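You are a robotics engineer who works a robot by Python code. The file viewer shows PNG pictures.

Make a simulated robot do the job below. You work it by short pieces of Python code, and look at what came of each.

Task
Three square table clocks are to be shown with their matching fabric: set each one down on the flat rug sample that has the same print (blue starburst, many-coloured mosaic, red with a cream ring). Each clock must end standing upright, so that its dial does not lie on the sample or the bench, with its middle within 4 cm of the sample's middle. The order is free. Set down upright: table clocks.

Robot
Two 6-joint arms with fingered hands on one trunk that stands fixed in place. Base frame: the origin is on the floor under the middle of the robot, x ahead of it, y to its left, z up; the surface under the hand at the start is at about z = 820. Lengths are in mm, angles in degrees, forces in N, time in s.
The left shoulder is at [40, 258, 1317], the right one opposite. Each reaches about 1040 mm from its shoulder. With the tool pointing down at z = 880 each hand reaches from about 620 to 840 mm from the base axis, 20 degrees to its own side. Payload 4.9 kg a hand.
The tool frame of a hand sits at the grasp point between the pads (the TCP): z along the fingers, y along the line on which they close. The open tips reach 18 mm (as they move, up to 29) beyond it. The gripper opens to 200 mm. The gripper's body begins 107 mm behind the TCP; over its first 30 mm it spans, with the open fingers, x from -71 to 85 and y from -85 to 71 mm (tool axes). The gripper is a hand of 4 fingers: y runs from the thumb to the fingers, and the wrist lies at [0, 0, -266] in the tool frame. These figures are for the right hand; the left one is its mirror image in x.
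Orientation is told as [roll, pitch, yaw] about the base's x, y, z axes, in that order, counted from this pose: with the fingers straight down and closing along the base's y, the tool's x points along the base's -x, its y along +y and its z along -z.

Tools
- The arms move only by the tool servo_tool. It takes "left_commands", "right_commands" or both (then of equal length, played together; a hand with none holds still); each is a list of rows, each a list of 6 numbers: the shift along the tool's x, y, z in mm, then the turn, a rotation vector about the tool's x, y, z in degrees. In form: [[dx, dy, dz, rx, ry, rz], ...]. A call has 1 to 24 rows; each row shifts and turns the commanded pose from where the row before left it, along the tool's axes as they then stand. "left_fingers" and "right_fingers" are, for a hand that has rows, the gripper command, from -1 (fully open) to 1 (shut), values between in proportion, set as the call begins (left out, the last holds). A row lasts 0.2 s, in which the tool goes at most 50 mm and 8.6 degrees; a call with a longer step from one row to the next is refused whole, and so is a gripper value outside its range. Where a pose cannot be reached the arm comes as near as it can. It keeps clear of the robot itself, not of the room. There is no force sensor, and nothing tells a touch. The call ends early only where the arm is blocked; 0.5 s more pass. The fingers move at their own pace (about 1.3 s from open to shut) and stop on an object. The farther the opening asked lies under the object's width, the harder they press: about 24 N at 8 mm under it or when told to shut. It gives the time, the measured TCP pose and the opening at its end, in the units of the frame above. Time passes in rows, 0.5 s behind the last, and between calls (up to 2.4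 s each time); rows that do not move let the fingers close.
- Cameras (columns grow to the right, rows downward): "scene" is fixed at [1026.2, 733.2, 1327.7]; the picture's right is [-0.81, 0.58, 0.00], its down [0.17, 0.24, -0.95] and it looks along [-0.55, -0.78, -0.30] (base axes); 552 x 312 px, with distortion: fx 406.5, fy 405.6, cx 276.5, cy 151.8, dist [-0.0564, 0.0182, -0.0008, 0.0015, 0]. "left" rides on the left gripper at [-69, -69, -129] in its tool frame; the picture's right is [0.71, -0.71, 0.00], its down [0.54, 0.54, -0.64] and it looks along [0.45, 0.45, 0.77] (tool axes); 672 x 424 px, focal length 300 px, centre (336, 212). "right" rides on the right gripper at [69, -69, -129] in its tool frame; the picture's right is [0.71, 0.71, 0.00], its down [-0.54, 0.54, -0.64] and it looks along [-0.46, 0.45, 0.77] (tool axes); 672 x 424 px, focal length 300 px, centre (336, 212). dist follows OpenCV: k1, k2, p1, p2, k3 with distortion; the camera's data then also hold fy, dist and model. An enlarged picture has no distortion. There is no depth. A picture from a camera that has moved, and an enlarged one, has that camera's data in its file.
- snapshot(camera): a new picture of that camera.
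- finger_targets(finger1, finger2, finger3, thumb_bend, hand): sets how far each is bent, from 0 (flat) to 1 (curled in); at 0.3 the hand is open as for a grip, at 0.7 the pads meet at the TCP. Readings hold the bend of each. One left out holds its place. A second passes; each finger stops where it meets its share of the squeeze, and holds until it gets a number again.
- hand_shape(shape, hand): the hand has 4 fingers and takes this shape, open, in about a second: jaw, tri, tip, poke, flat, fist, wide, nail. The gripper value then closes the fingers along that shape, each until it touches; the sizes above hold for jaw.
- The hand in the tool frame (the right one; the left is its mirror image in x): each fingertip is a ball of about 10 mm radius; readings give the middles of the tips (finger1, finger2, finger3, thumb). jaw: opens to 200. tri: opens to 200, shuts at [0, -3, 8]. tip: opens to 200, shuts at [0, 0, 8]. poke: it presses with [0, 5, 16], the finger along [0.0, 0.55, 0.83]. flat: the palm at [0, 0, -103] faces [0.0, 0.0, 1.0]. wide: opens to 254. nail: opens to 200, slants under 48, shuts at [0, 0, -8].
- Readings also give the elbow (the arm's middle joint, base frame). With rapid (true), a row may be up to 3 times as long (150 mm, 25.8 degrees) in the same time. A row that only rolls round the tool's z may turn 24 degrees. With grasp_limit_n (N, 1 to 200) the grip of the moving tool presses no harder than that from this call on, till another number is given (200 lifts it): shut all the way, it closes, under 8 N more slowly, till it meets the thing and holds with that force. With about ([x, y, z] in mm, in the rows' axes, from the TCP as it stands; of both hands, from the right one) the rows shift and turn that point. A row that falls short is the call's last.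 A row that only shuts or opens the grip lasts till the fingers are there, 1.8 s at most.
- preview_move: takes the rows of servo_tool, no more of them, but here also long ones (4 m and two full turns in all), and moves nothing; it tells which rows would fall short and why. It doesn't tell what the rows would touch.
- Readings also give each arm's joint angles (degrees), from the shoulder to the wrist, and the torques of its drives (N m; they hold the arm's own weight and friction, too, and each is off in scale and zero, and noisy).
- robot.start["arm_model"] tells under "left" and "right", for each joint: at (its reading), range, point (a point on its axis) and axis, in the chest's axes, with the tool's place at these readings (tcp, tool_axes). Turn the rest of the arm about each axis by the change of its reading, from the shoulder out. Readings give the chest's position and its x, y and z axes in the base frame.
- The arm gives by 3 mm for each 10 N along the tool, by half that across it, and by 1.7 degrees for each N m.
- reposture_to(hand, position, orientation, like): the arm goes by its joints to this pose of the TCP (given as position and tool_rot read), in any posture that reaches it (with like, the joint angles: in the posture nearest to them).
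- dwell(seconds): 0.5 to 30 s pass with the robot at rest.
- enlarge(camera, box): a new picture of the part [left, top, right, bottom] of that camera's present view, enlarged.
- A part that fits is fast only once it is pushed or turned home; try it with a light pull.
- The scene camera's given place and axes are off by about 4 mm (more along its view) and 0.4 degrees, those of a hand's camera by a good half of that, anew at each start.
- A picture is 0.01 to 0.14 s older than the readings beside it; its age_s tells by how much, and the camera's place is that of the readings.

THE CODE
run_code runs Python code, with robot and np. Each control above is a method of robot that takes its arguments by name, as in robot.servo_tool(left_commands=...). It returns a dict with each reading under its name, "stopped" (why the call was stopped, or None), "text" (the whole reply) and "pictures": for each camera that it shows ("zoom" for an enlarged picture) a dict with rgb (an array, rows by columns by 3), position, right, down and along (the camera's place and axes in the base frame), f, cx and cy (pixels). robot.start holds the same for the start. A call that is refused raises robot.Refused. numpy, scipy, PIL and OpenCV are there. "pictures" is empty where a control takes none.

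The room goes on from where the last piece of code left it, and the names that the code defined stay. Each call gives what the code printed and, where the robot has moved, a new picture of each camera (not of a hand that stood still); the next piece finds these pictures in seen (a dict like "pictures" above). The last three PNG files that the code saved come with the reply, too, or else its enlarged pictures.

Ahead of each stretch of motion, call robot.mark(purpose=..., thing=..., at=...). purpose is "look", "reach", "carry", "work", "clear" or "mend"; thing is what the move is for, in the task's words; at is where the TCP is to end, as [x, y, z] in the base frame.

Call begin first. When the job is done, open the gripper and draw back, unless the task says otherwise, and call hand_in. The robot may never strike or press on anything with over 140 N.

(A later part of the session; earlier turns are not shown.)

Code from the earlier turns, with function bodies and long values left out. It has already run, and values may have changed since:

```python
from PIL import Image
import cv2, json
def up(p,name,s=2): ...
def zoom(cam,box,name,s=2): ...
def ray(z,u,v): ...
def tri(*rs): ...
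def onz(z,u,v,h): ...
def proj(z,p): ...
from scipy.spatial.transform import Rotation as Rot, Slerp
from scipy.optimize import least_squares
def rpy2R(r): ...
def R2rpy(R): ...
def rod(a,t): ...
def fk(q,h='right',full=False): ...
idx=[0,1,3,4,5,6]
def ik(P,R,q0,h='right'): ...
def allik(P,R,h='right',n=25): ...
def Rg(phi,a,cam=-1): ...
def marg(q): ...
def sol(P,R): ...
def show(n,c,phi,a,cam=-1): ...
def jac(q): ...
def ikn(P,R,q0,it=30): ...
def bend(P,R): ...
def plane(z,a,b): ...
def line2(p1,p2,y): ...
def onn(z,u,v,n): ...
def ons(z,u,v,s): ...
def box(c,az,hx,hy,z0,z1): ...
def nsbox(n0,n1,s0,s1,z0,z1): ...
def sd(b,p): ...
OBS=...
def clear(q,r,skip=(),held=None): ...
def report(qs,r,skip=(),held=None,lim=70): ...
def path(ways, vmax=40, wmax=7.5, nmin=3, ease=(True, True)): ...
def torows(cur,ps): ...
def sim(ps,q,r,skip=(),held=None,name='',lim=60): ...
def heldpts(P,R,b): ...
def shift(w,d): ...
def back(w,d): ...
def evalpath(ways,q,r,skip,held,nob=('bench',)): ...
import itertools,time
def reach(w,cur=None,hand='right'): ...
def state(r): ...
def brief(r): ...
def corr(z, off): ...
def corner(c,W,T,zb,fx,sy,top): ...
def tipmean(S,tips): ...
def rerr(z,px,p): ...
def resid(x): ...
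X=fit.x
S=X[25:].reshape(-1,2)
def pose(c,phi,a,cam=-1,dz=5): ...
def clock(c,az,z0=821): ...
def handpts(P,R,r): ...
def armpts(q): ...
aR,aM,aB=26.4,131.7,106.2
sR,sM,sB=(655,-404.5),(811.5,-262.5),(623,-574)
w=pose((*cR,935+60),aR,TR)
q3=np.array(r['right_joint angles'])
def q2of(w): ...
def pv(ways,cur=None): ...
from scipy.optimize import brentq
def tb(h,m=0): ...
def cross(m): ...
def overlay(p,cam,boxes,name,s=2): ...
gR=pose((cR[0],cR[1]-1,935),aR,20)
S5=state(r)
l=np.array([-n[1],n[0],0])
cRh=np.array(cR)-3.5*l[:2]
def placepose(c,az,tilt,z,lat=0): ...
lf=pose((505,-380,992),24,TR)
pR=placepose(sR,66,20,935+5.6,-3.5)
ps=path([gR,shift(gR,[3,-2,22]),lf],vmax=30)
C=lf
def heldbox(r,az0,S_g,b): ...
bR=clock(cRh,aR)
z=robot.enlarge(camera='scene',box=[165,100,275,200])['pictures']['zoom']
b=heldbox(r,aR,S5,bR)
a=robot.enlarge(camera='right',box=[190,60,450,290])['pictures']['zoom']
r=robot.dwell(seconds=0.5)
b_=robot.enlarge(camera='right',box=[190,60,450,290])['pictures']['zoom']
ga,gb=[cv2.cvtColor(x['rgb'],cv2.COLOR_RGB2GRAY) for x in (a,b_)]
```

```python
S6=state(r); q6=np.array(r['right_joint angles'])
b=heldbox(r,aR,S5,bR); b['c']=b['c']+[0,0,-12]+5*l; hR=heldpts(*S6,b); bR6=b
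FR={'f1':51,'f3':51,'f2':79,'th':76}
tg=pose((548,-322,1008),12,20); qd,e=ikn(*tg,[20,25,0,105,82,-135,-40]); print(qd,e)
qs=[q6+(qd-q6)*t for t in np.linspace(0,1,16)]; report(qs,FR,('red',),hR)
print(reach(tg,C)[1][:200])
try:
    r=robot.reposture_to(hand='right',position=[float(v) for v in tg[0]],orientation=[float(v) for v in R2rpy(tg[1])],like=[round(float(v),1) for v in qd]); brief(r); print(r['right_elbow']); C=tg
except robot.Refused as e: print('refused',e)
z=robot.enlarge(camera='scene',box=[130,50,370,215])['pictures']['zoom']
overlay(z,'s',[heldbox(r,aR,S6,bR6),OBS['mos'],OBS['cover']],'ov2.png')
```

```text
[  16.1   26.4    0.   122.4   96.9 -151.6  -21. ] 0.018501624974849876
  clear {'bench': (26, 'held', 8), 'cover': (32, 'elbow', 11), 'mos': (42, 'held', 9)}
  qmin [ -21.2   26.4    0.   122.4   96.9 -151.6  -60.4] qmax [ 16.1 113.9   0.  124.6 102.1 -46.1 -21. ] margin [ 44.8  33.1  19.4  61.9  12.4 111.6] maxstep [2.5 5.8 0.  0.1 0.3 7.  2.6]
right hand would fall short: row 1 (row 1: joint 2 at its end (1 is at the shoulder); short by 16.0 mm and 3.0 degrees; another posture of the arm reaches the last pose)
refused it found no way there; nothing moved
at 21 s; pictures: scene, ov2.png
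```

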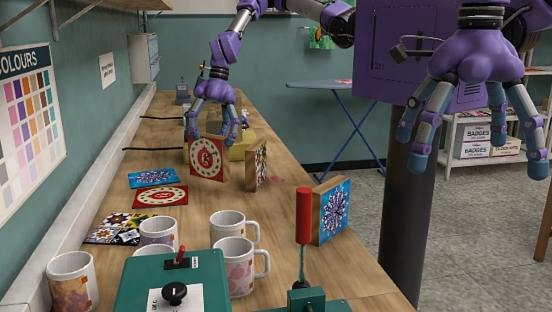

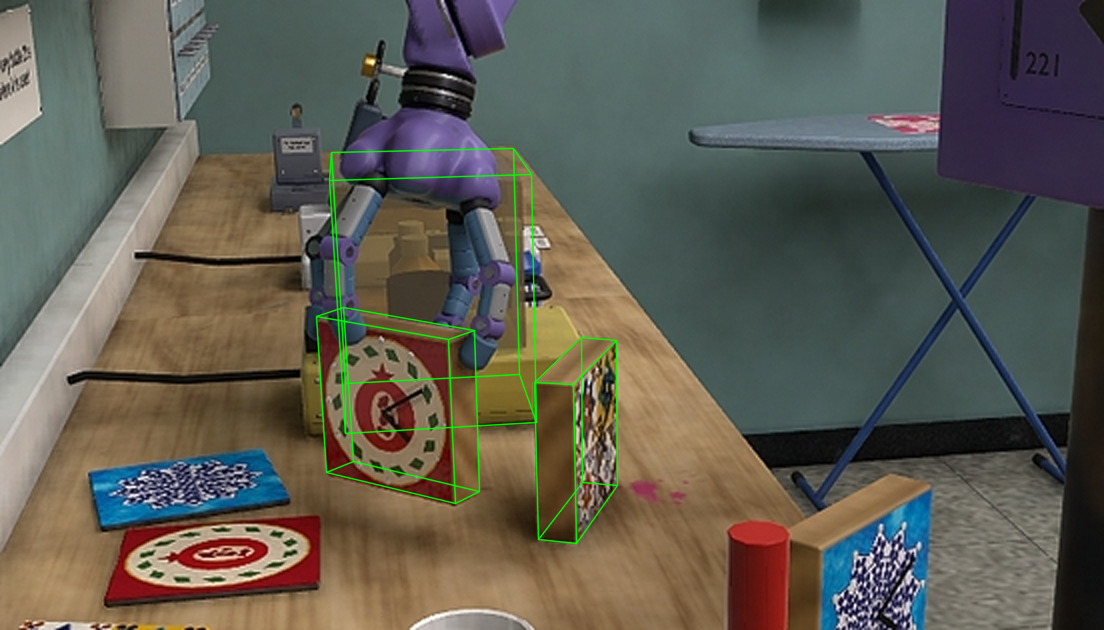

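```python
res=[]
for x,y,z,az,tl in itertools.product((550,580,610),(-370,-340,-310,-280),(985,1005,1025),(-10,10,30),(20,26,32)):
    tg=pose((x,y,z),az,tl); qd,e=ikn(*tg,[20,25,0,105,82,-135,-40])
    if e>1 or qd[1]>28 or qd[1]<0 or marg(qd).min()<18: continue
    qs=[q6+(qd-q6)*t for t in np.linspace(0,1,12)]; best={}
    for q in qs:
        for k,v in clear(q,FR,('red',),hR).items():
            if k not in best or v[0]<best[k][0]: best[k]=v
    res.append((min(v[0] for v in best.values()),(x,y,z,az,tl),qd.round(),{k:v for k,v in best.items() if v[0]<60}))
res.sort(key=lambda a:-a[0]); print(*res[:12],sep='\n')
print(q2of(C))
```

```text
(39, (580, -310, 1025, 10, 32), array([  13.,   27.,    0.,  126.,   77., -127.,  -36.]), {'bench': (39, 'held'), 'cover': (39, 'elbow'), 'mos': (47, 'held')})
(36, (550, -280, 1025, 30, 26), array([  15.,   28.,    0.,  124.,   97., -140.,  -42.]), {'bench': (36, 'held'), 'cover': (36, 'elbow'), 'mos': (36, 'held')})
(33, (610, -340, 1025, -10, 32), array([  17.,   17.,    0.,  121.,   62., -135.,  -24.]), {'bench': (37, 'held'), 'cover': (33, 'elbow'), 'mos': (33, 'elbow')})
(31, (580, -310, 1005, 10, 32), array([  10.,   27.,    0.,  125.,   73., -123.,  -40.]), {'bench': (31, 'held'), 'cover': (39, 'elbow'), 'mos': (47, 'held')})
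(31, (580, -310, 1025, 10, 26), array([  18.,   22.,    0.,  122.,   85., -144.,  -28.]), {'bench': (37, 'held'), 'cover': (31, 'elbow'), 'mos': (47, 'held')})
(31, (610, -280, 1025, 10, 32), array([  18.,   14.,    0.,  121.,   69., -134.,  -40.]), {'bench': (34, 'held'), 'cover': (32, 'elbow'), 'mos': (31, 'elbow')})
(30, (580, -370, 1005, -10, 26), array([  15.,   28.,    0.,  121.,   76., -138.,  -16.]), {'bench': (34, 'held'), 'cover': (30, 'elbow'), 'mos': (47, 'held')})
(30, (610, -310, 1005, 10, 32), array([  15.,   22.,    0.,  120.,   70., -124.,  -43.]), {'bench': (33, 'held'), 'cover': (30, 'elbow'), 'mos': (45, 'elbow')})
(29, (580, -310, 1005, 10, 26), array([  16.,   22.,    0.,  121.,   80., -138.,  -33.]), {'bench': (29, 'held'), 'cover': (32, 'elbow'), 'mos': (46, 'elbow')})
(29, (610, -340, 1005, -10, 32), array([  15.,   17.,    0.,  120.,   58., -130.,  -27.]), {'bench': (29, 'held'), 'cover': (33, 'elbow'), 'mos': (31, 'elbow')})
(29, (610, -310, 1025, -10, 32), array([  18.,    8.,    0.,  122.,   55., -138.,  -26.]), {'bench': (29, 'held'), 'cover': (35, 'elbow'), 'mos': (36, 'elbow')})
(29, (610, -310, 1025, 10, 32), array([  17.,   23.,    0.,  120.,   74., -128.,  -40.]), {'bench': (43, 'held'), 'cover': (29, 'elbow'), 'mos': (47, 'held')})
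-16.24946778659603
at 21 s; pictures: none, as the robot has not moved
```

```python
def repost(tg,like=None):
    kw=dict(hand='right',position=[round(float(v),1) for v in tg[0]],orientation=[round(float(v),2) for v in R2rpy(tg[1])])
    if like is not None: kw['like']=[round(float(v),1) for v in like]
    try:
        return robot.reposture_to(**kw)
    except robot.Refused as e:
        print('refused',e); return None
for tg,uselike in ((pose((548,-322,1008),12,20),False),(pose((580,-312,1010),10,27),True),(pose((580,-310,1015),10,32),True)):
    qd,e=ikn(*tg,[20,25,0,105,82,-135,-40]); print(qd,e)
    rr=repost(tg,qd if uselike else None)
    if rr is not None:
        r=rr; brief(r); print(r['right_elbow']); C=tg; break
z=robot.enlarge(camera='scene',box=[130,50,370,215])['pictures']['zoom']
overlay(z,'s',[heldbox(r,aR,S6,bR6),OBS['mos']],'ov2.png')
```

```text
[  16.1   26.4    0.   122.4   96.9 -151.6  -21. ] 0.018501624974849876
refused it found no way there; nothing moved
[  15.3   23.5    0.   122.1   80.3 -136.5  -33.2] 0.002461718273393689
t 26.2 stopped None pos [572.3, -322.7, 1010.7] rot [2.5, -28.7, 10.2] gap 75.6 
 q [-32.2, 147.9, 0.0, 122.8, 72.6, -11.0, -13.6] 
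 tips [[51.3, 0.0, 6.4], [-0.2, 78.7, 8.3], [-51.1, 0.4, 5.4], [0.0, -75.4, 9.9]] [0.54, 0.42, 0.54, 0.46] 
 tq [17.26, 10.93, -0.59, -8.31, -0.45, 0.35, -0.29]
[237.2, -454.7, 1567.3]
at 26 s; pictures: scene, right, ov2.png
```

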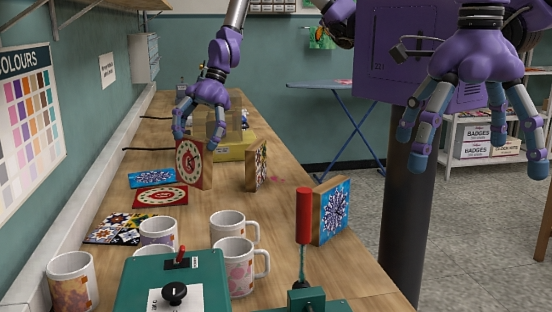

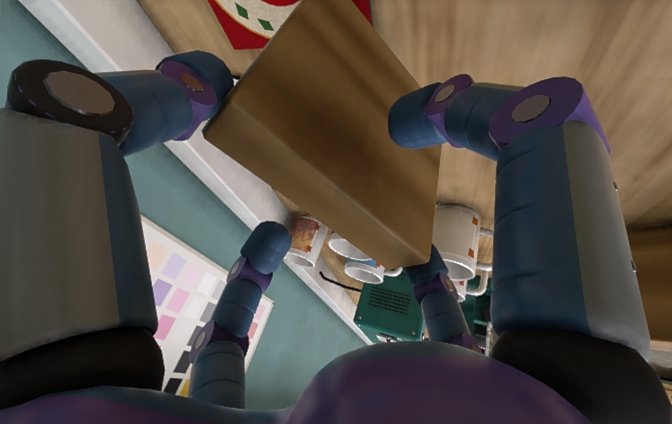

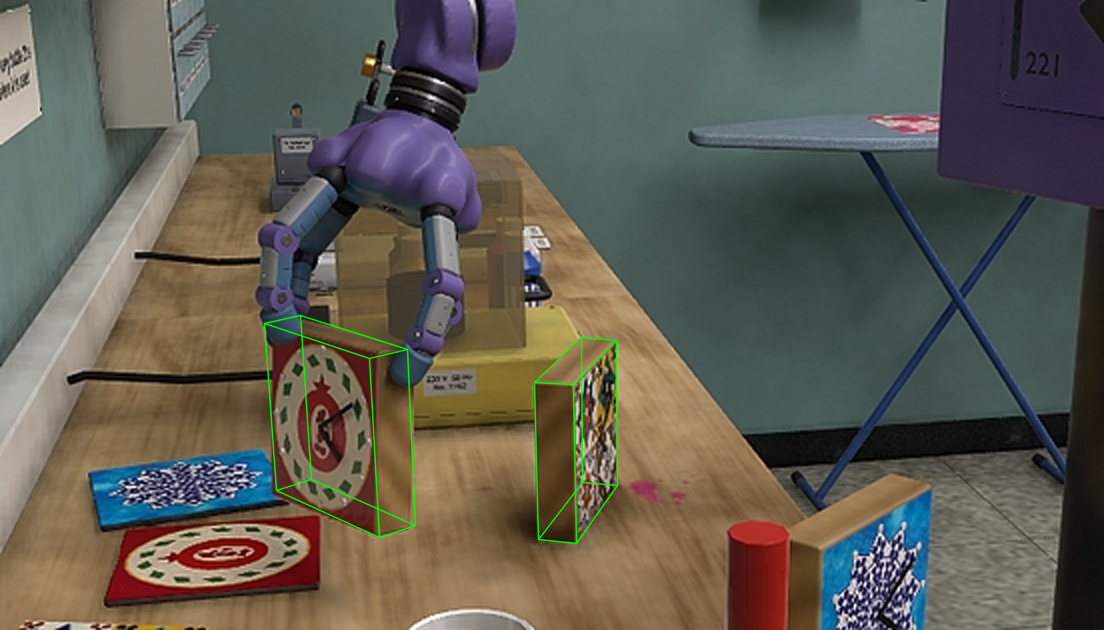

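```python
S7=state(r); q7=np.array(r['right_joint angles'])
zV=zoom('scene',[160,125,230,197],'zV.png')
zW=zoom('right',[180,0,470,280],'zW.png')
```

```text
zV.png (315, 552, 3) 1761.3 630.9 116.7
zW.png (424, 672, 3) 453.8 352.7 321.0
at 26 s; pictures: zV.png, zW.png
```

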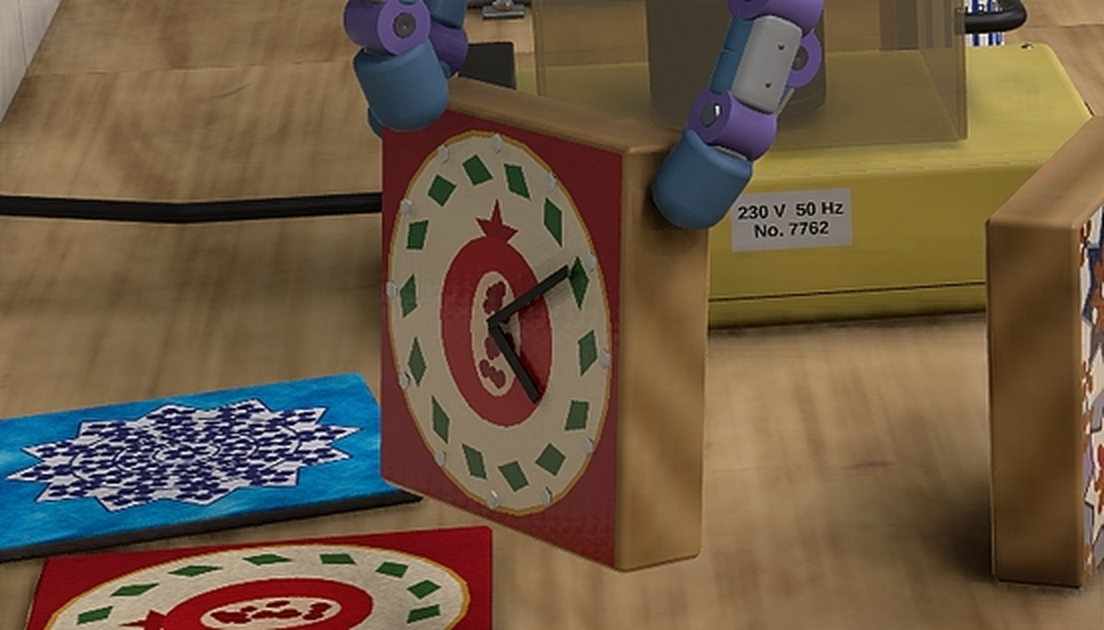

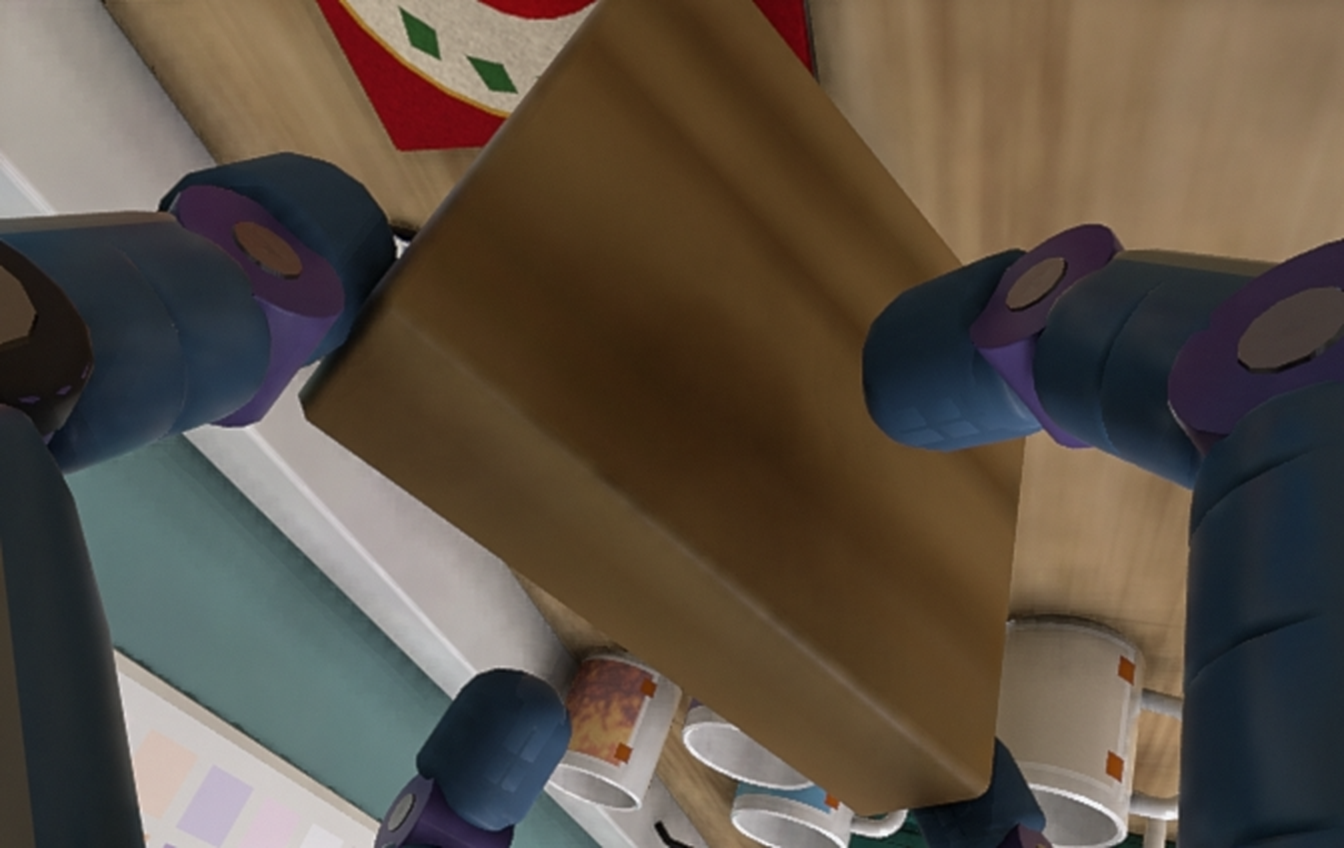

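```python
Wc,Tc=137.7,32.6
def Rclk(az,pitch,roll): return Rot.from_euler('ZYX',[az,pitch,roll],degrees=True).as_matrix()
def fitclock(obs,x0,lines=()):
    def f(x):
        R=Rclk(*x[3:]); o=[]
        for fx,sy,top,z,c,px in obs:
            o+=list(rerr(corr(z,X[0:6] if c=='s' else X[6:12]),px,x[:3]+R@np.array([fx*Tc/2,sy*Wc/2,(top-.5)*Wc])))
        for (a,b),z,c,px in lines:
            oo,d=ray(corr(z,X[0:6] if c=='s' else X[6:12]),*px)
            A,B=[x[:3]+R@np.array([k[0]*Tc/2,k[1]*Wc/2,(k[2]-.5)*Wc]) for k in (a,b)]; n=np.cross(d,A-B); o.append((A-oo)@n/np.linalg.norm(n))
        return o
    s=least_squares(f,x0); return s.x,np.sqrt(np.mean(s.fun**2))
obs=[(1,-1,0,zV,'s',(380,478)),(1,1,0,zV,'s',(617,573)),(-1,1,0,zV,'s',(700,557)),(1,1,1,zV,'s',(626,152)),(-1,-1,1,zV,'s',(462,76)),
     (1,-1,1,zW,'h',(299,412)),(-1,-1,1,zW,'h',(385,305)),(-1,1,1,zW,'h',(990,796)),(1,1,1,zW,'h',(866,818))]
xc,rms=fitclock(obs,[575,-322,950,10,0,0]); print(xc,rms)
Rc=Rclk(*xc[3:]); print('clock up',Rc[:,2].round(3).tolist())
for t in r['right_fingertips']: print(Rc.T@(S7[0]+S7[1]@np.array(t)-xc[:3]))
print('tool axes in clock',Rc.T@S7[1][:,2]*100, Rc.T@S7[1][:,1]*100)
for az in (50,60,66,75,85):
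    for tl in (30,35,40,45):
        q,e=ikn(*pose((*sR,951),az,tl,dz=9),[-35,140,0,100,110,-30,-90]); print(az,tl,q,round(e),{k:v for k,v in clear(q,92,('red',)).items() if v[0]<60})
```

```text
[ 583.  -314.9  949.    11.    -6.3    2. ] 0.438451976748244
clock up [-0.1, -0.054, 0.993]
[-50.1  -3.5  37.3]
[-2.1 75.3 55.6]
[44.1 -3.  77.3]
[ -1.1 -78.8  53.3]
tool axes in clock [ 38.2   0.6 -92.4] [ -0.3 100.    0.5]
50 30 [ -51.2  142.7    0.    88.6  203.7  -34.9 -175.2] 0 {}
50 35 [ -51.5  139.7    0.    89.   211.3  -35.2 -184.5] 0 {}
50 40 [ -52.3  136.9    0.    89.   219.4  -36.7 -193.4] 0 {}
50 45 [ -53.5  134.7    0.    88.7  227.7  -39.5 -201.5] 0 {'bench': (55, 'f1')}
60 30 [ -54.2  144.2    0.    83.1  207.8  -44.9 -181.4] 0 {}
60 35 [ -55.   141.7    0.    82.6  214.4  -46.6 -188. ] 0 {}
60 40 [ -56.2  139.6    0.    81.9  221.4  -49.3 -194.1] 0 {}
60 45 [ -58.   137.9    0.    80.8  228.5  -52.9 -199.4] 0 {'bench': (55, 'f1')}
66 30 [ -56.1  145.3    0.    79.5  209.9  -50.8 -184.5] 0 {}
66 35 [ -57.3  143.2    0.    78.5  216.4  -53.4 -189.9] 0 {}
66 40 [ -58.9  141.4    0.    77.2  223.1  -56.8 -194.7] 0 {}
66 45 [ -61.   140.     0.    75.6  229.9  -61.  -198.7] 0 {'bench': (55, 'f1')}
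75 30 [ -59.3  147.2    0.    73.8  213.   -59.7 -188.7] 0 {}
75 35 [ -61.1  145.5    0.    72.   219.3  -63.5 -192.4] 0 {}
75 40 [ -63.3  144.1    0.    69.8  225.9  -67.9 -195.5] 0 {}
75 45 [ -65.9  143.1    0.    67.3  232.8  -73.1 -197.7] 0 {'bench': (55, 'f1')}
85 30 [ -63.1  149.5    0.    67.2  216.   -69.4 -192.7] 0 {}
85 35 [ -65.6  148.2    0.    64.2  222.6  -74.5 -194.7] 0 {}
85 40 [ -68.6  147.3    0.    60.7  229.5  -80.3 -195.9] 0 {}
85 45 [ -72.   146.6    0.    56.9  236.8  -86.6 -196.2] 0 {'bench': (55, 'f1')}
at 26 s; pictures: none, as the robot has not moved
```

```python
for off in ((0,0),(-7,-10),(-10,-15)):
    print('offset',off)
    for az in (10,20,30,40,50,60):
        row=[]
        for tl in (18,22,26,30,35,40,45):
            q,e=ikn(*pose((sR[0]+off[0],sR[1]+off[1],951),az,tl,dz=9),[-45,145,0,100,150,-30,-110]); 
            if q[5]>0:
                pass
            row.append('%d:(%d,%d,%d,%d)'%(tl,q[1],q[4],q[5],q[6]))
        print(' ',az,*row)
```

```text
offset (0, 0)
  10 18:(153,161,-21,-94) 22:(151,153,-15,-92) 26:(148,139,-9,-83) 30:(146,99,-4,-48) 35:(142,15,-6,33) 40:(139,-5,-13,54) 45:(136,-14,-20,62)
  20 18:(152,170,-24,-113) 22:(149,168,-18,-116) 26:(146,168,-12,-122) 30:(143,173,-7,-131) 35:(139,224,-2,-189) 40:(135,115,6,-88) 45:(132,121,12,-100)
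  30 18:(151,178,-28,-129) 22:(148,179,-23,-135) 26:(145,183,-19,-144) 30:(142,191,-15,-155) 35:(138,208,-12,-177) 40:(134,231,-12,-203) 45:(131,251,-15,-226)
  40 18:(150,184,-33,-142) 22:(147,187,-29,-149) 26:(144,192,-27,-157) 30:(141,198,-25,-167) 35:(138,208,-23,-180) 40:(135,220,-24,-194) 45:(132,231,-26,-206)
  50 18:(150,189,-38,-154) 22:(148,193,-36,-160) 26:(145,198,-35,-167) 30:(142,203,-34,-175) 35:(139,211,-35,-184) 40:(136,219,-36,-193) 45:(134,227,-39,-201)
  60 18:(151,193,-44,-164) 22:(148,197,-44,-170) 26:(146,202,-44,-175) 30:(144,207,-44,-181) 35:(141,214,-46,-188) 40:(139,221,-49,-194) 45:(137,228,-52,-199)
offset (-7, -10)
  10 18:(151,157,-21,-93) 22:(148,148,-15,-89) 26:(146,133,-10,-79) 30:(143,97,-5,-48) 35:(139,27,-7,18) 40:(136,0,-12,44) 45:(132,-11,-19,56)
  20 18:(150,166,-24,-111) 22:(147,164,-18,-114) 26:(143,162,-13,-117) 30:(140,161,-8,-122) 35:(136,184,-2,-151) 40:(132,117,4,-92) 45:(128,122,10,-104)
  30 18:(149,174,-28,-128) 22:(146,176,-23,-133) 26:(142,179,-19,-141) 30:(139,184,-16,-151) 35:(135,199,-12,-170) 40:(131,221,-11,-196) 45:(127,242,-13,-220)
  40 18:(148,181,-33,-142) 22:(145,184,-29,-148) 26:(142,188,-27,-156) 30:(139,194,-25,-165) 35:(135,203,-23,-177) 40:(132,214,-24,-191) 45:(129,226,-26,-204)
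  50 18:(148,187,-38,-153) 22:(146,190,-36,-160) 26:(143,195,-35,-167) 30:(140,200,-35,-174) 35:(137,208,-35,-183) 40:(134,216,-36,-192) 45:(132,224,-39,-200)
  60 18:(149,191,-44,-164) 22:(146,195,-44,-169) 26:(144,200,-44,-175) 30:(142,205,-44,-180) 35:(139,212,-46,-187) 40:(137,219,-49,-193) 45:(136,226,-53,-198)
offset (-10, -15)
  10 18:(150,155,-22,-92) 22:(147,146,-16,-88) 26:(144,130,-10,-77) 30:(141,97,-6,-49) 35:(138,33,-7,11) 40:(134,3,-12,39) 45:(130,-9,-18,52)
  20 18:(148,165,-24,-111) 22:(145,162,-19,-113) 26:(142,159,-13,-115) 30:(139,157,-8,-119) 35:(135,166,-2,-134) 40:(131,119,3,-95) 45:(127,123,9,-105)
  30 18:(148,173,-28,-127) 22:(144,174,-23,-133) 26:(141,176,-19,-140) 30:(138,181,-16,-149) 35:(134,194,-13,-167) 40:(130,215,-11,-192) 45:(126,237,-13,-217)
  40 18:(147,180,-33,-141) 22:(144,183,-30,-148) 26:(141,187,-27,-155) 30:(138,192,-25,-164) 35:(134,201,-24,-176) 40:(131,212,-24,-189) 45:(128,223,-25,-202)
  50 18:(147,186,-38,-153) 22:(145,189,-36,-159) 26:(142,194,-35,-166) 30:(139,199,-35,-173) 35:(136,206,-35,-182) 40:(133,214,-36,-191) 45:(131,222,-39,-199)
  60 18:(148,190,-44,-163) 22:(146,194,-44,-169) 26:(143,199,-44,-175) 30:(141,204,-45,-180) 35:(138,211,-46,-187) 40:(136,218,-49,-193) 45:(135,225,-53,-198)
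at 26 s; pictures: none, as the robot has not moved
```

```python
def dls_follow(q,cur,ps,lam,its,ow,dy=0,sub=2):
    q=np.array(q,float); out=[]; P0,R0_=cur
    for P1,R1 in ps:
        rv=Rot.from_matrix(R1@R0_.T).as_rotvec()
        for k in range(1,sub+1):
            P=P0+(P1-P0)*k/sub+[0,dy,0]; R=Rot.from_rotvec(rv*k/sub).as_matrix()@R0_
            for i in range(its):
                p,rr,J,_,_=jac(q); J=J.copy(); J[3:]*=ow/300
                e=np.r_[P-p,Rot.from_matrix(R@rr.T).as_rotvec()*ow]
                if np.linalg.norm(e)<.3: break
                d=np.degrees(J.T@np.linalg.solve(J@J.T+lam**2*np.eye(6),e)); d*=min(1,10/np.abs(d).max()); q[idx]+=d
        out.append(q.copy()); P0,R0_=P1,R1
    return np.array(out)
VAR=[(l_,i_,o_) for l_ in (10,30,60) for i_ in (3,20) for o_ in (200,1000)]
def robust(q,cur,ps,dys=(-1.5,0,1.5)):
    return [''.join('X' if dls_follow(q,cur,ps,*v,dy=dy)[-1][1]<90 else '.' for v in VAR) for dy in dys]
t0=time.time()
print('failed try',robust(q3,w,cross(0.5)),time.time()-t0)
def wpose(x,z,az,tl,m):
    R=Rg(az,tl); f=lambda y:q2of((np.array([x,y,z])+266*R[:,2],R))-m
    y=brentq(f,-600,-380,xtol=.02); return (np.array([x,y,z])+266*R[:,2],R)
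def arc(m0,x0=435,x1=425,z0=1325,z1=1250,a0=48,a1=-4,tl=23):
    T=np.linspace(0,1,9); mm=[-14,-4.5,m0-1,m0,m0,m0,m0-1.2,-4,-12]
    return [wpose(x0+(x1-x0)*t,z0+(z1-z0)*t,a0+(a1-a0)*t,tl,m) for t,m in zip(T,mm)]
A=arc(1.0); qa,e=ikn(*A[0],q6); print(qa,[a[0].round().tolist() for a in A])
print(robust(qa,A[0],A[1:]))
print(dls_follow(qa,A[0],A[1:],30,20,200))
```

```text
failed try ['X.....X.....', 'XXX....X....', '............'] 3.4985084533691406
[ -9.4 112.1   0.  121.6 128.  -57.  -96.3] [[505.0, -359.0, 1080.0], [512.0, -383.0, 1071.0], [518.0, -399.0, 1061.0], [523.0, -409.0, 1052.0], [526.0, -419.0, 1043.0], [529.0, -429.0, 1033.0], [530.0, -438.0, 1024.0], [530.0, -442.0, 1015.0], [529.0, -439.0, 1005.0]]
['............', '............', '............']
[[ -6.7 103.    0.  120.6 120.6 -64.7 -85.6]
 [ -4.1  95.    0.  120.2 114.3 -71.9 -75.4]
 [ -3.8  91.8   0.  120.3 109.5 -74.2 -67.2]
 [ -4.7  90.8   0.  120.5 105.2 -74.2 -59.6]
 [ -5.9  90.4   0.  120.7 101.3 -73.9 -52.2]
 [ -7.4  90.6   0.  121.   97.5 -73.3 -44.5]
 [-13.6 100.3   0.  121.7  94.3 -62.8 -36.4]
 [-19.5 110.5   0.  122.7  90.7 -53.7 -25.4]]
at 26 s; pictures: none, as the robot has not moved
```

```python
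np.set_printoptions(precision=2)
for az,tl,z in ((25,23,1280),(0,28,1240),(60,20,1280),(95,22,1210),(-20,23,1240)):
    wv=wpose(425,z,az,tl,0); q=dls_follow([-5,91,0,120,105,-74,-60],wv,[wv]*3,10,40,300)[-1]
    P,R,J,ps,ax=jac(q); Jw=np.array([np.r_[np.cross(a,ps[4]-p),a*300] for a,p in zip(ax,ps)]).T
    U,s_,Vt=np.linalg.svd(Jw); Jp=Vt[:5].T@np.diag(1/s_[:5])@U[:,:5].T
    print(az,tl,q,'n',Vt[5],'\n  dq2 per 10mm xyz',np.degrees(Jp[1,:3]*10),'per 10deg rx,ry,rz',Jp[1,3:]*300*10)
np.set_printoptions(precision=1)
```

```text
25 23 [ -5.43  89.86   0.   122.17 104.38 -73.83 -61.23] n [ 0.3  -0.61 -0.   -0.08 -0.71  0.17] 
  dq2 per 10mm xyz [-0.05  0.26  0.91] per 10deg rx,ry,rz [-3.47  4.29 -1.71]
0 28 [-10.67  88.75   0.   120.28  85.73 -68.01 -34.85] n [-0.33  0.65  0.    0.02  0.69  0.05] 
  dq2 per 10mm xyz [0.07 0.2  0.93] per 10deg rx,ry,rz [-2.85  4.23 -1.12]
60 20 [ -4.73  88.43   0.   122.16 119.48 -82.05 -96.34] n [ 0.28 -0.58 -0.01 -0.11 -0.69  0.32] 
  dq2 per 10mm xyz [-0.02  0.18  0.93] per 10deg rx,ry,rz [-3.72  4.59 -1.19]
95 22 [ -14.05   87.25    0.    117.86  126.61  -84.31 -137.84] n [ 0.3  -0.56 -0.01 -0.15 -0.66  0.37] 
  dq2 per 10mm xyz [0.16 0.12 0.91] per 10deg rx,ry,rz [-3.55  4.71 -0.23]
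-20 23 [-11.68  90.72   0.   120.29  87.22 -77.74 -11.33] n [-0.33  0.64 -0.    0.03  0.69  0.04] 
  dq2 per 10mm xyz [0.05 0.28 0.92] per 10deg rx,ry,rz [-3.03  4.12 -1.55]
at 26 s; pictures: none, as the robot has not moved
```

```python
def arc(m0,x0=420,x1=430,z0=1320,z1=1235,a0=-5,a1=45,t0=20,t1=26,mm=None):
    mm=mm or [-14,-4,m0,m0,m0,m0-1,-4,-13]
    T=np.linspace(0,1,len(mm))
    return [wpose(x0+(x1-x0)*t,z0+(z1-z0)*t,a0+(a1-a0)*t,t0+(t1-t0)*t,m) for t,m in zip(T,mm)]
for m0 in (0.5,1.5,2.5):
    A=arc(m0); qa,e=ikn(*A[0],q6); print(m0,qa,[a[0].round().tolist() for a in A])
    print(robust(qa,A[0],A[1:]))
print(dls_follow(qa,A[0],A[1:],30,20,200))
tail=[pose((570,-340,985),40,23),pose((*sR,975),60,22)]
Cs=(jac(q7)[0],jac(q7)[1])
for cur,nm in ((C,'cmd'),(S7,'meas')):
    t=robot.preview_move(right_commands=torows(cur,[A[0]]))['text']; print(nm,t)
R=A[0][1]; print([(A[0][0]+R@np.array(t)).round().tolist() for t in r['right_fingertips']])
```

```text
0.5 [ -9.7 113.7   0.  125.9 105.  -63.1 -24.9] [[511.0, -418.0, 1070.0], [516.0, -427.0, 1059.0], [520.0, -426.0, 1049.0], [522.0, -417.0, 1038.0], [523.0, -409.0, 1027.0], [521.0, -399.0, 1017.0], [518.0, -386.0, 1006.0], [512.0, -362.0, 996.0]]
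['XXXXXXXXXXXX', 'XXXXXXXXXXXX', 'XXXXXXXXXXXX']
1.5 [ -9.7 113.7   0.  125.9 105.  -63.1 -24.9] [[511.0, -418.0, 1070.0], [516.0, -427.0, 1059.0], [520.0, -428.0, 1049.0], [522.0, -419.0, 1038.0], [523.0, -411.0, 1027.0], [521.0, -401.0, 1017.0], [518.0, -386.0, 1006.0], [512.0, -362.0, 996.0]]
['XXXXXXXXXXXX', 'XXXXXXXXXXXX', 'XXXXXXXXXXXX']
2.5 [ -9.7 113.7   0.  125.9 105.  -63.1 -24.9] [[511.0, -418.0, 1070.0], [516.0, -427.0, 1059.0], [520.0, -430.0, 1049.0], [522.0, -421.0, 1038.0], [523.0, -413.0, 1027.0], [521.0, -403.0, 1017.0], [518.0, -386.0, 1006.0], [512.0, -362.0, 996.0]]
['XXXXXXXXXXXX', 'XXXXXXXXXXXX', 'XXXXXXXXXXXX']
[[ -7.3 103.    0.  124.2 103.2 -69.9 -33.8]
 [ -3.7  91.1   0.  122.6 102.2 -79.  -42.1]
 [ -4.7  89.5   0.  121.9 102.2 -76.6 -51.3]
 [ -6.4  89.5   0.  121.  103.1 -72.9 -61.1]
 [ -8.   89.1   0.  120.3 104.6 -69.9 -71. ]
 [ -4.6  79.    0.  120.3 104.2 -78.6 -76.6]
 [ -1.8  69.5   0.  120.5 104.2 -87.6 -81.2]]
cmd every row is in reach
right fingertips at the last pose, as now bent (base frame): [[465.0, -414.0, 1047.0], [521.0, -340.0, 1062.0], [560.0, -423.0, 1082.0], [508.0, -493.0, 1061.0]]
meas every row is in reach
right fingertips at the last pose, as now bent (base frame): [[469.0, -400.0, 1057.0], [527.0, -326.0, 1067.0], [565.0, -409.0, 1090.0], [510.0, -479.0, 1073.0]]
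[[465.0, -414.0, 1046.0], [521.0, -340.0, 1062.0], [560.0, -422.0, 1082.0], [507.0, -494.0, 1061.0]]
at 26 s; pictures: scene
```

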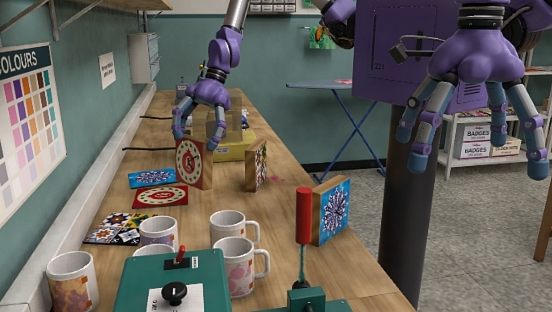

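```python
Rc_t=S7[1].T@Rc; c_t=S7[1].T@(xc[:3]-S7[0])
g=np.array([[x*Tc/2,y*Wc/2,z*Wc/2] for x in (-1,1) for y in np.linspace(-1,1,5) for z in (-1,0,1)])
hR=c_t+g@Rc_t.T
A=arc(0.7,x0=425,x1=432,z0=1312,z1=1232,a0=-3,a1=42,t0=20,t1=25); qa,e=ikn(*A[0],q6); print(robust(qa,A[0],A[1:]))
qA=dls_follow(qa,A[0],A[1:],20,20,300); report(qA,FR,('red',),hR)
endR=pose((sR[0]-1,sR[1]+2,972),64,22.5,dz=9)
res=[]
for x,y,z,az,tl in itertools.product((530,555,580),(-335,-315,-295),(970,985),(30,42,52),(22,25)):
    v=pose((x,y,z),az,tl,dz=9)
    rr=evalpath([A[-1],v,pose((625,-350,976),52,23,dz=9),endR],qA[-1],FR,('red',),hR)
    res.append((round(min(rr[0],rr[1]*2.2)),(x,y,z,az,tl),rr[:4]))
res.sort(key=lambda a:-a[0]); print(*res[:12],sep='\n')
```

```text
['XXXXXXXXXXXX', 'XXXXXXXXXXXX', 'XXXXXXXXXXXX']
  clear {'bench': (38, 'held', 6), 'mos': (43, 'f2', 6)}
  qmin [ -8.3  69.5   0.  119.2 101.9 -88.  -78.7] qmax [ -1.9 102.4   0.  122.8 103.5 -68.9 -36.9] margin [57.7 44.6 21.2 60.5 76.  93.3] maxstep [ 3.6 11.1  0.   1.2  1.2  9.   8.9]
(41, (530, -315, 985, 30, 25), (41, np.float64(20.198270813309534), 7, ('cover', 'elbow')))
(39, (530, -335, 985, 30, 22), (39, np.float64(21.61877591834812), 7, ('cover', 'elbow')))
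(38, (530, -335, 970, 30, 22), (38, np.float64(21.9383508670728), 7, ('cover', 'elbow')))
(38, (530, -315, 970, 30, 25), (38, np.float64(20.53991300123262), 7, ('cover', 'elbow')))
(38, (530, -295, 985, 30, 25), (38, np.float64(18.035139745845598), 7, ('cover', 'elbow')))
(37, (530, -295, 970, 30, 25), (37, np.float64(18.517517323945853), 7, ('cover', 'elbow')))
(34, (530, -335, 970, 30, 25), (34, np.float64(21.31210882642516), 7, ('cover', 'elbow')))
(34, (530, -315, 985, 30, 22), (34, np.float64(20.878874743182493), 7, ('cover', 'elbow')))
(34, (530, -315, 985, 42, 25), (34, np.float64(22.03921523150366), 6, ('cover', 'elbow')))
(34, (530, -295, 985, 42, 25), (34, np.float64(21.507896585687448), 6, ('cover', 'elbow')))
(33, (530, -315, 970, 30, 22), (33, np.float64(21.198373064717615), 7, ('cover', 'elbow')))
(33, (530, -315, 970, 42, 25), (33, np.float64(22.419908736446544), 6, ('cover', 'elbow')))
at 26 s; pictures: none, as the robot has not moved
```

```python
ps=path([(S7[0],S7[1]),A[0]],vmax=35)
qs=sim(ps,q7,FR,('red',),hR,'up')
rows=torows(C,ps); print(robot.preview_move(right_commands=rows)['text'][:120])
r=robot.servo_tool(right_commands=rows); brief(r); C=A[0]; print(C[0],R2rpy(C[1]),qa)
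print('m meas',q2of(state(r)),'m fk',q2of(jac(np.array(r['right_joint angles']))[:2]),'m cmd',q2of(C))
```

```text
up 7 rows, ik err 0.0
  clear {'bench': (59, 'held', 0)}
  qmin [-31.1 113.1   0.  123.1  79.3 -61.7 -32. ] qmax [-11.  145.9   0.  124.7 104.6 -13.3 -19.8] margin [ 34.9   1.1  19.3  59.4 102.3 140. ] maxstep [ 4.9  7.9  0.   0.6  9.9 11.9  8. ]
every row is in reach
right fingertips at the last pose, as now bent (base frame): [[470.0, -421.0, 1039.0], [523.0, -34
t 28.2 stopped None pos [515.6, -422.8, 1062.4] rot [0.1, -20.2, -3.0] gap 75.6 
 q [-10.7, 112.5, 0.0, 124.8, 104.2, -62.3, -28.1] 
 tips [[51.3, 0.0, 6.4], [-0.2, 78.7, 8.3], [-51.1, 0.4, 5.4], [0.0, -75.4, 9.9]] [0.54, 0.42, 0.54, 0.46] 
 tq [13.4, 21.69, -0.64, -5.0, -0.77, 0.28, -0.23]
[ 515.9 -423.4 1062. ] [  0. -20.  -3.] [-11.  113.2   0.  124.5 104.6 -61.7 -28.6]
m meas -12.993917990064176 m fk -13.106347494168233 m cmd -13.999958316380287
at 28 s; pictures: scene, right
```

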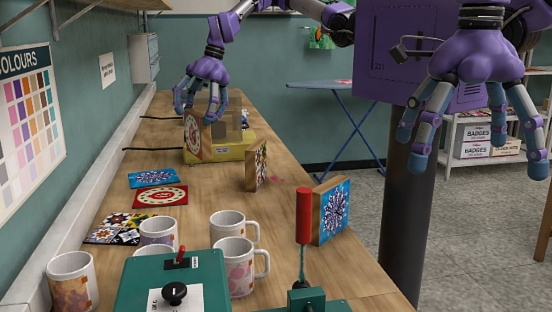

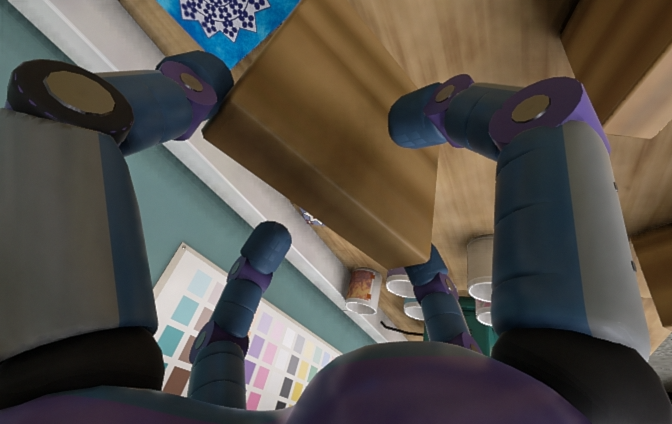

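```python
q8=np.array(r['right_joint angles'])
def fullarc(m0):
    T=[0.06,0.17,0.29,0.43,0.57,0.71,0.86,1.0]; mm=[-9.5,-3.5,m0-.5,m0,m0,m0-1,-4.5,-13]
    A=[wpose(425+7*t,1312-80*t,-3+45*t,20+5*t,m) for t,m in zip(T,mm)]
    ex=path([A[-1],pose((535,-315,982),43,25,dz=9),pose((625,-350,976),53,23,dz=9),pose((sR[0]-1,sR[1]+2,970),64,22.5,dz=9)],vmax=27,ease=(False,True))
    return A+ex
for m0 in (-3,-2,-1,0,1,2,3,4):
    ps=fullarc(m0); print(m0,len(ps),pv(ps,C)[:130])
ps=fullarc(0.7); print(robust(q8,C,ps[:10]))
qs=dls_follow(q8,C,ps,20,20,300); print(qs[:,1]); report(qs,FR,('red',),hR)
print(np.array(torows(C,ps)))
```

```text
-3 18 right hand would fall short: row 12, 13, 14, 15, 16 (row 12: joint 4 at its end (1 is at the shoulder); short by 10.0 mm and 1.0 d
-2 18 right hand would fall short: row 12, 13, 14, 15, 16 (row 12: joint 4 at its end (1 is at the shoulder); short by 10.0 mm and 1.0 d
-1 18 every row is in reach
0 18 every row is in reach
1 18 every row is in reach
2 18 every row is in reach
3 18 right hand would fall short: row 3 (row 3: the arm can't take that pose from this posture; short by 5.0 mm and 2.0 degrees; anothe
4 18 right hand would fall short: row 3 (row 3: the arm can't take that pose from this posture; short by 6.0 mm and 2.0 degrees; anothe
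['XXXXXXXXXXXX', 'XXXXXXXXXXXX', 'XXXXXXXXXXXX']
[109.  101.8  93.2  89.8  89.5  87.1  78.3  69.5  58.3  46.8  38.9  34.9
  32.1  30.4  30.3  30.9  31.3  31.5]
  clear {'bench': (25, 'held', 17), 'cover': (29, 'elbow', 9), 'mos': (42, 'f2', 8)}
  qmin [ -10.2   30.3    0.    82.5   99.  -136.4  -98.8] qmax [ 33.4 109.    0.  123.8 103.9 -64.2 -32.1] margin [55.8 38.  20.2 60.1 27.6 73.2] maxstep [ 5.2 11.4  0.   6.9  2.4 12.9  8.6]
[[ -0.5  -4.3   4.8  -0.9  -0.3  -2.5]
 [  0.   -4.7   8.4  -1.7  -0.5  -4.6]
 [  1.   -0.7   8.8  -1.9  -0.6  -5. ]
 [  1.3   6.   10.2  -2.3  -0.7  -5.8]
 [  1.9   6.6  10.   -2.4  -0.7  -5.8]
 [  2.    8.2   9.9  -2.5  -0.7  -5.8]
 [  0.2  14.3  11.5  -2.7  -0.7  -6.2]
 [ -4.4  20.4  12.8  -2.6  -0.7  -5.7]
 [-17.6  17.8   8.3  -0.   -0.1  -0.1]
 [-20.3  13.5   9.9  -0.2  -0.   -0.3]
 [-16.8 -13.9   9.2  -0.8   0.5  -1.8]
 [-10.7 -23.2   6.4  -0.9   0.5  -1.9]
 [ -8.1 -24.5   5.3  -1.    0.5  -2.3]
 [ -3.8 -25.8   3.8  -1.4   0.5  -3.3]
 [  6.4 -25.5  -0.   -1.9   0.3  -4.5]
 [ 10.2 -16.8  -2.2  -1.3   0.1  -3.2]
 [  7.6  -8.9  -1.9  -0.8   0.1  -1.9]
 [  3.7  -3.7  -0.9  -0.3   0.   -0.8]]
at 28 s; pictures: scene
```

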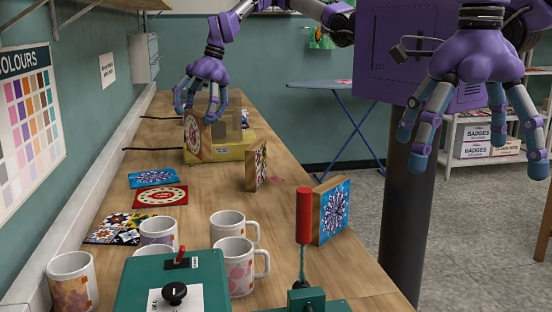

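```python
def smooth(ps,i0,i1,n=1):
    ps=list(ps)
    for _ in range(n):
        new=list(ps)
        for i in range(i0,i1):
            P=(ps[i-1][0]+2*ps[i][0]+ps[i+1][0])/4
            R=Rot.from_matrix([ps[i-1][1],ps[i][1],ps[i+1][1]]).mean(weights=[1,2,1]).as_matrix(); new[i]=(P,R)
        ps=new
    return ps
ps=smooth(fullarc(0.8),8,14)
qs=dls_follow(q8,C,ps,20,20,300); report(qs,FR,('red',),hR); t=pv(ps,C); print(t)
if t.startswith('every'):
    r=robot.servo_tool(right_commands=torows(C,ps)); brief(r); print(r['right_elbow'], r['text'][:200] if r['stopped'] else ''); C=ps[-1]; print(C[0],R2rpy(C[1]))
zV=zoom('scene',[115,130,215,220],'zV.png')
zW=zoom('right',[180,0,470,280],'zW.png')
```

```text
clear {'bench': (25, 'held', 17), 'cover': (26, 'elbow', 9), 'mos': (43, 'f2', 7)}
  qmin [ -10.2   30.3    0.    82.5   99.5 -136.4  -98.8] qmax [ 33.4 109.    0.  123.8 103.9 -64.2 -32.1] margin [55.8 38.  20.2 60.1 27.6 73.2] maxstep [ 4.8 11.8  0.   6.9  2.4 13.4  8.7]
every row is in reach
t 32.3 stopped None pos [653.9, -407.1, 977.8] rot [0.1, -22.4, 63.7] gap 75.4 
 q [33.6, 31.4, 0.0, 82.2, 102.1, -136.3, -98.7] 
 tips [[51.3, 0.0, 6.4], [-0.2, 78.7, 8.3], [-51.1, 0.4, 5.4], [0.0, -75.4, 9.9]] [0.54, 0.42, 0.54, 0.46] 
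 tq [21.61, 14.47, -0.84, 15.23, 0.74, 0.94, -0.14]
[243.9, -453.4, 1072.6] 
[ 652.5 -405.6  978.3] [ -0.  -22.5  64. ]
zV.png (315, 552, 3) 1400.8 663.9 75.7
zW.png (424, 672, 3) 453.8 352.7 321.0
at 32 s; pictures: scene, right, zV.png, zW.png
```

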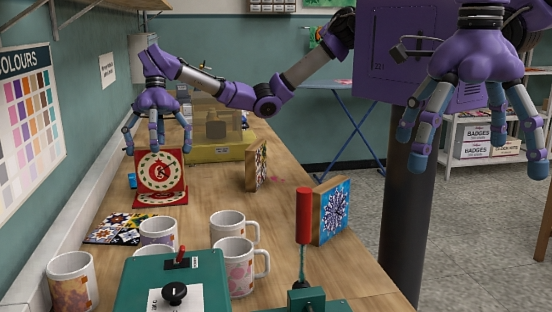

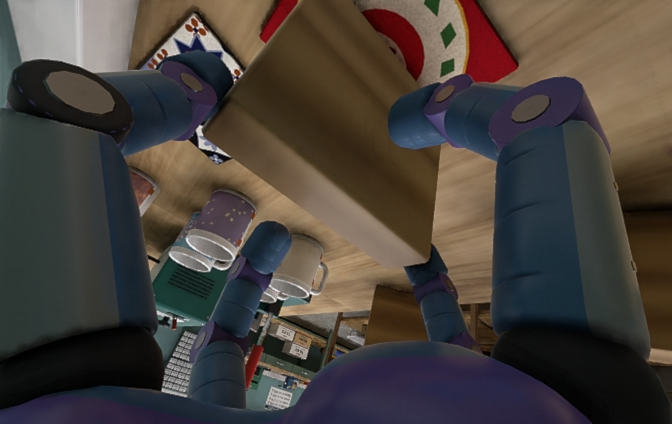

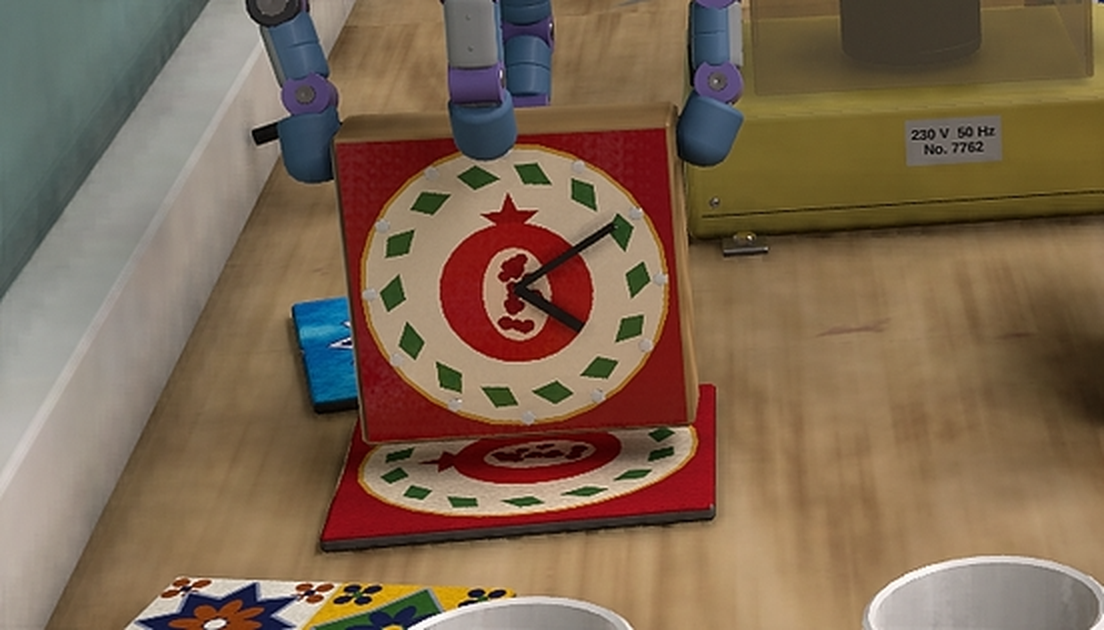

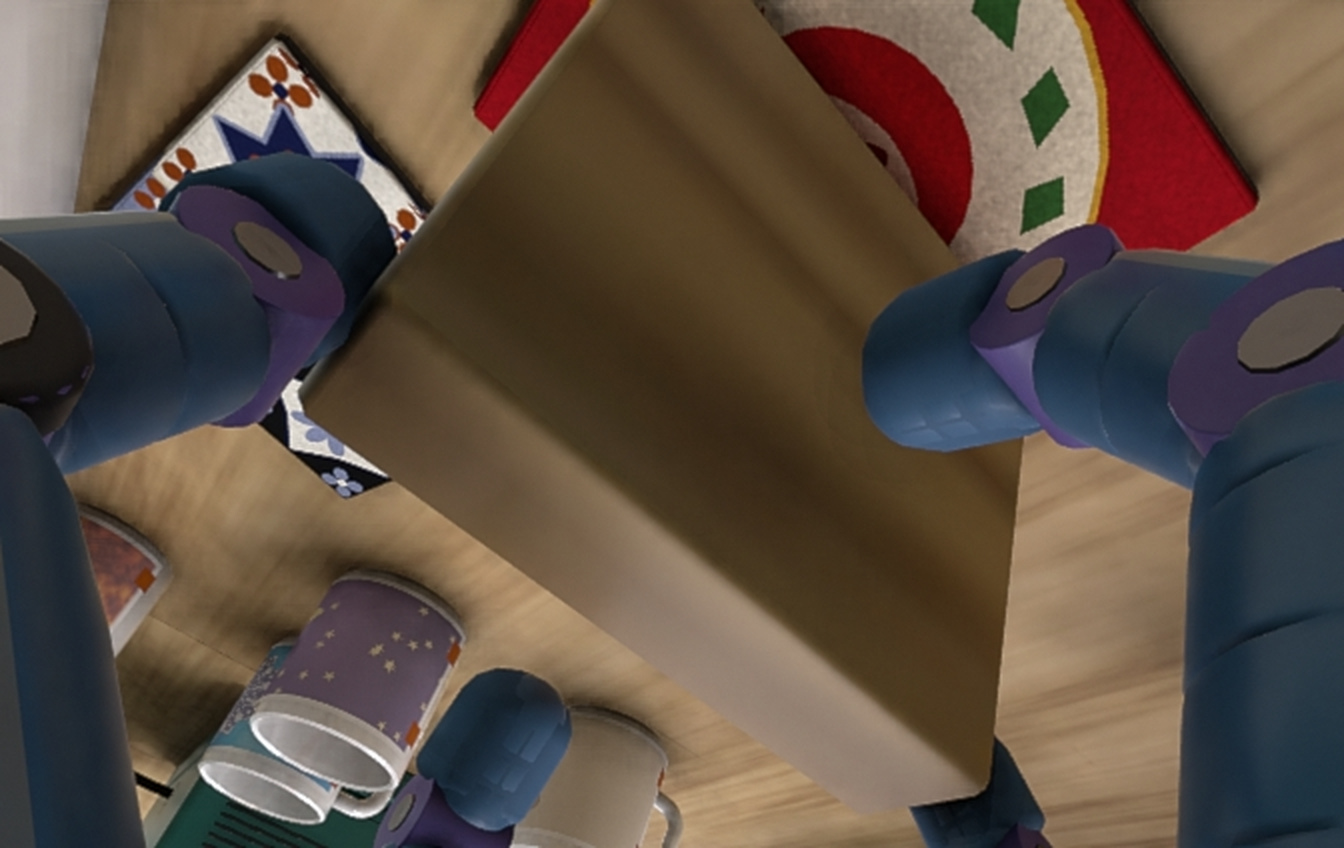

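```python
S9=state(r); q9=np.array(r['right_joint angles'])
obs=[(1,-1,0,zV,'s',(365,445)),(1,1,0,zV,'s',(690,426)),(1,1,1,zV,'s',(671,123)),(1,-1,1,zV,'s',(333,137)),(-1,1,1,zV,'s',(679,102)),
     (1,-1,1,zW,'h',(299,412)),(-1,-1,1,zW,'h',(385,305)),(-1,1,1,zW,'h',(990,796)),(1,1,1,zW,'h',(866,818))]
xc,rms=fitclock(obs,[655,-404,915,64,0,0]); print(xc,rms,'bottom',xc[2]-Wc/2)
print('predicted',S9[0]+S9[1]@c_t,(S9[1]@Rc_t)[:,2].round(3).tolist())
print('sample corners',[onz(corr(zV,X[:6]),*p,826.6) for p in [(322,543),(716,506),(716,385)]],onz(corr(zW,X[6:12]),1256,205,826.6),S[5:9])
```

```text
[ 653.5 -400.7  913.4   63.8   -0.8   -0.1] 0.4662717471514441 bottom 844.5655745099078
predicted [ 653.2 -401.1  915. ] [-0.002, 0.002, 1.0]
sample corners [array([ 757.2, -366.9,  826.6]), array([ 609.8, -308.5,  826.6]), array([ 555. , -435.2,  826.6])] [ 556.6 -435.2  826.6] [[ 699.5 -499.6]
 [ 555.3 -436.7]
 [ 610.3 -309.6]
 [ 755.7 -372.4]]
at 32 s; pictures: none, as the robot has not moved
```

```python
pR=shift(C,[1.5,-3.5,-19.8])
ps=[shift(C,np.array([1.5,-3.5,-19.8])*np.array([a,a,b])) for a,b in ((.4,.25),(.85,.6),(1,.85),(1,1))]
r=robot.servo_tool(right_commands=torows(C,ps)); brief(r); C=pR; print(C[0])
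zV=zoom('scene',[115,130,215,220],'zV.png')
zW=zoom('right',[180,0,470,280],'zW.png')
```

```text
t 33.4 stopped None pos [653.9, -410.3, 959.9] rot [-0.2, -22.4, 64.2] gap 75.6 
 q [32.5, 31.3, 0.0, 81.2, 99.6, -133.2, -102.6] 
 tips [[51.3, 0.0, 6.4], [-0.9, 78.7, 10.1], [-51.1, 0.4, 5.4], [0.0, -75.4, 9.9]] [0.54, 0.42, 0.54, 0.46] 
 tq [18.06, 14.95, -0.59, 11.58, -0.17, -0.07, -0.18]
[ 654.  -409.1  958.5]
zV.png (315, 552, 3) 1400.8 663.9 75.7
zW.png (424, 672, 3) 453.8 352.7 321.0
at 33 s; pictures: scene, right, zV.png, zW.png
```

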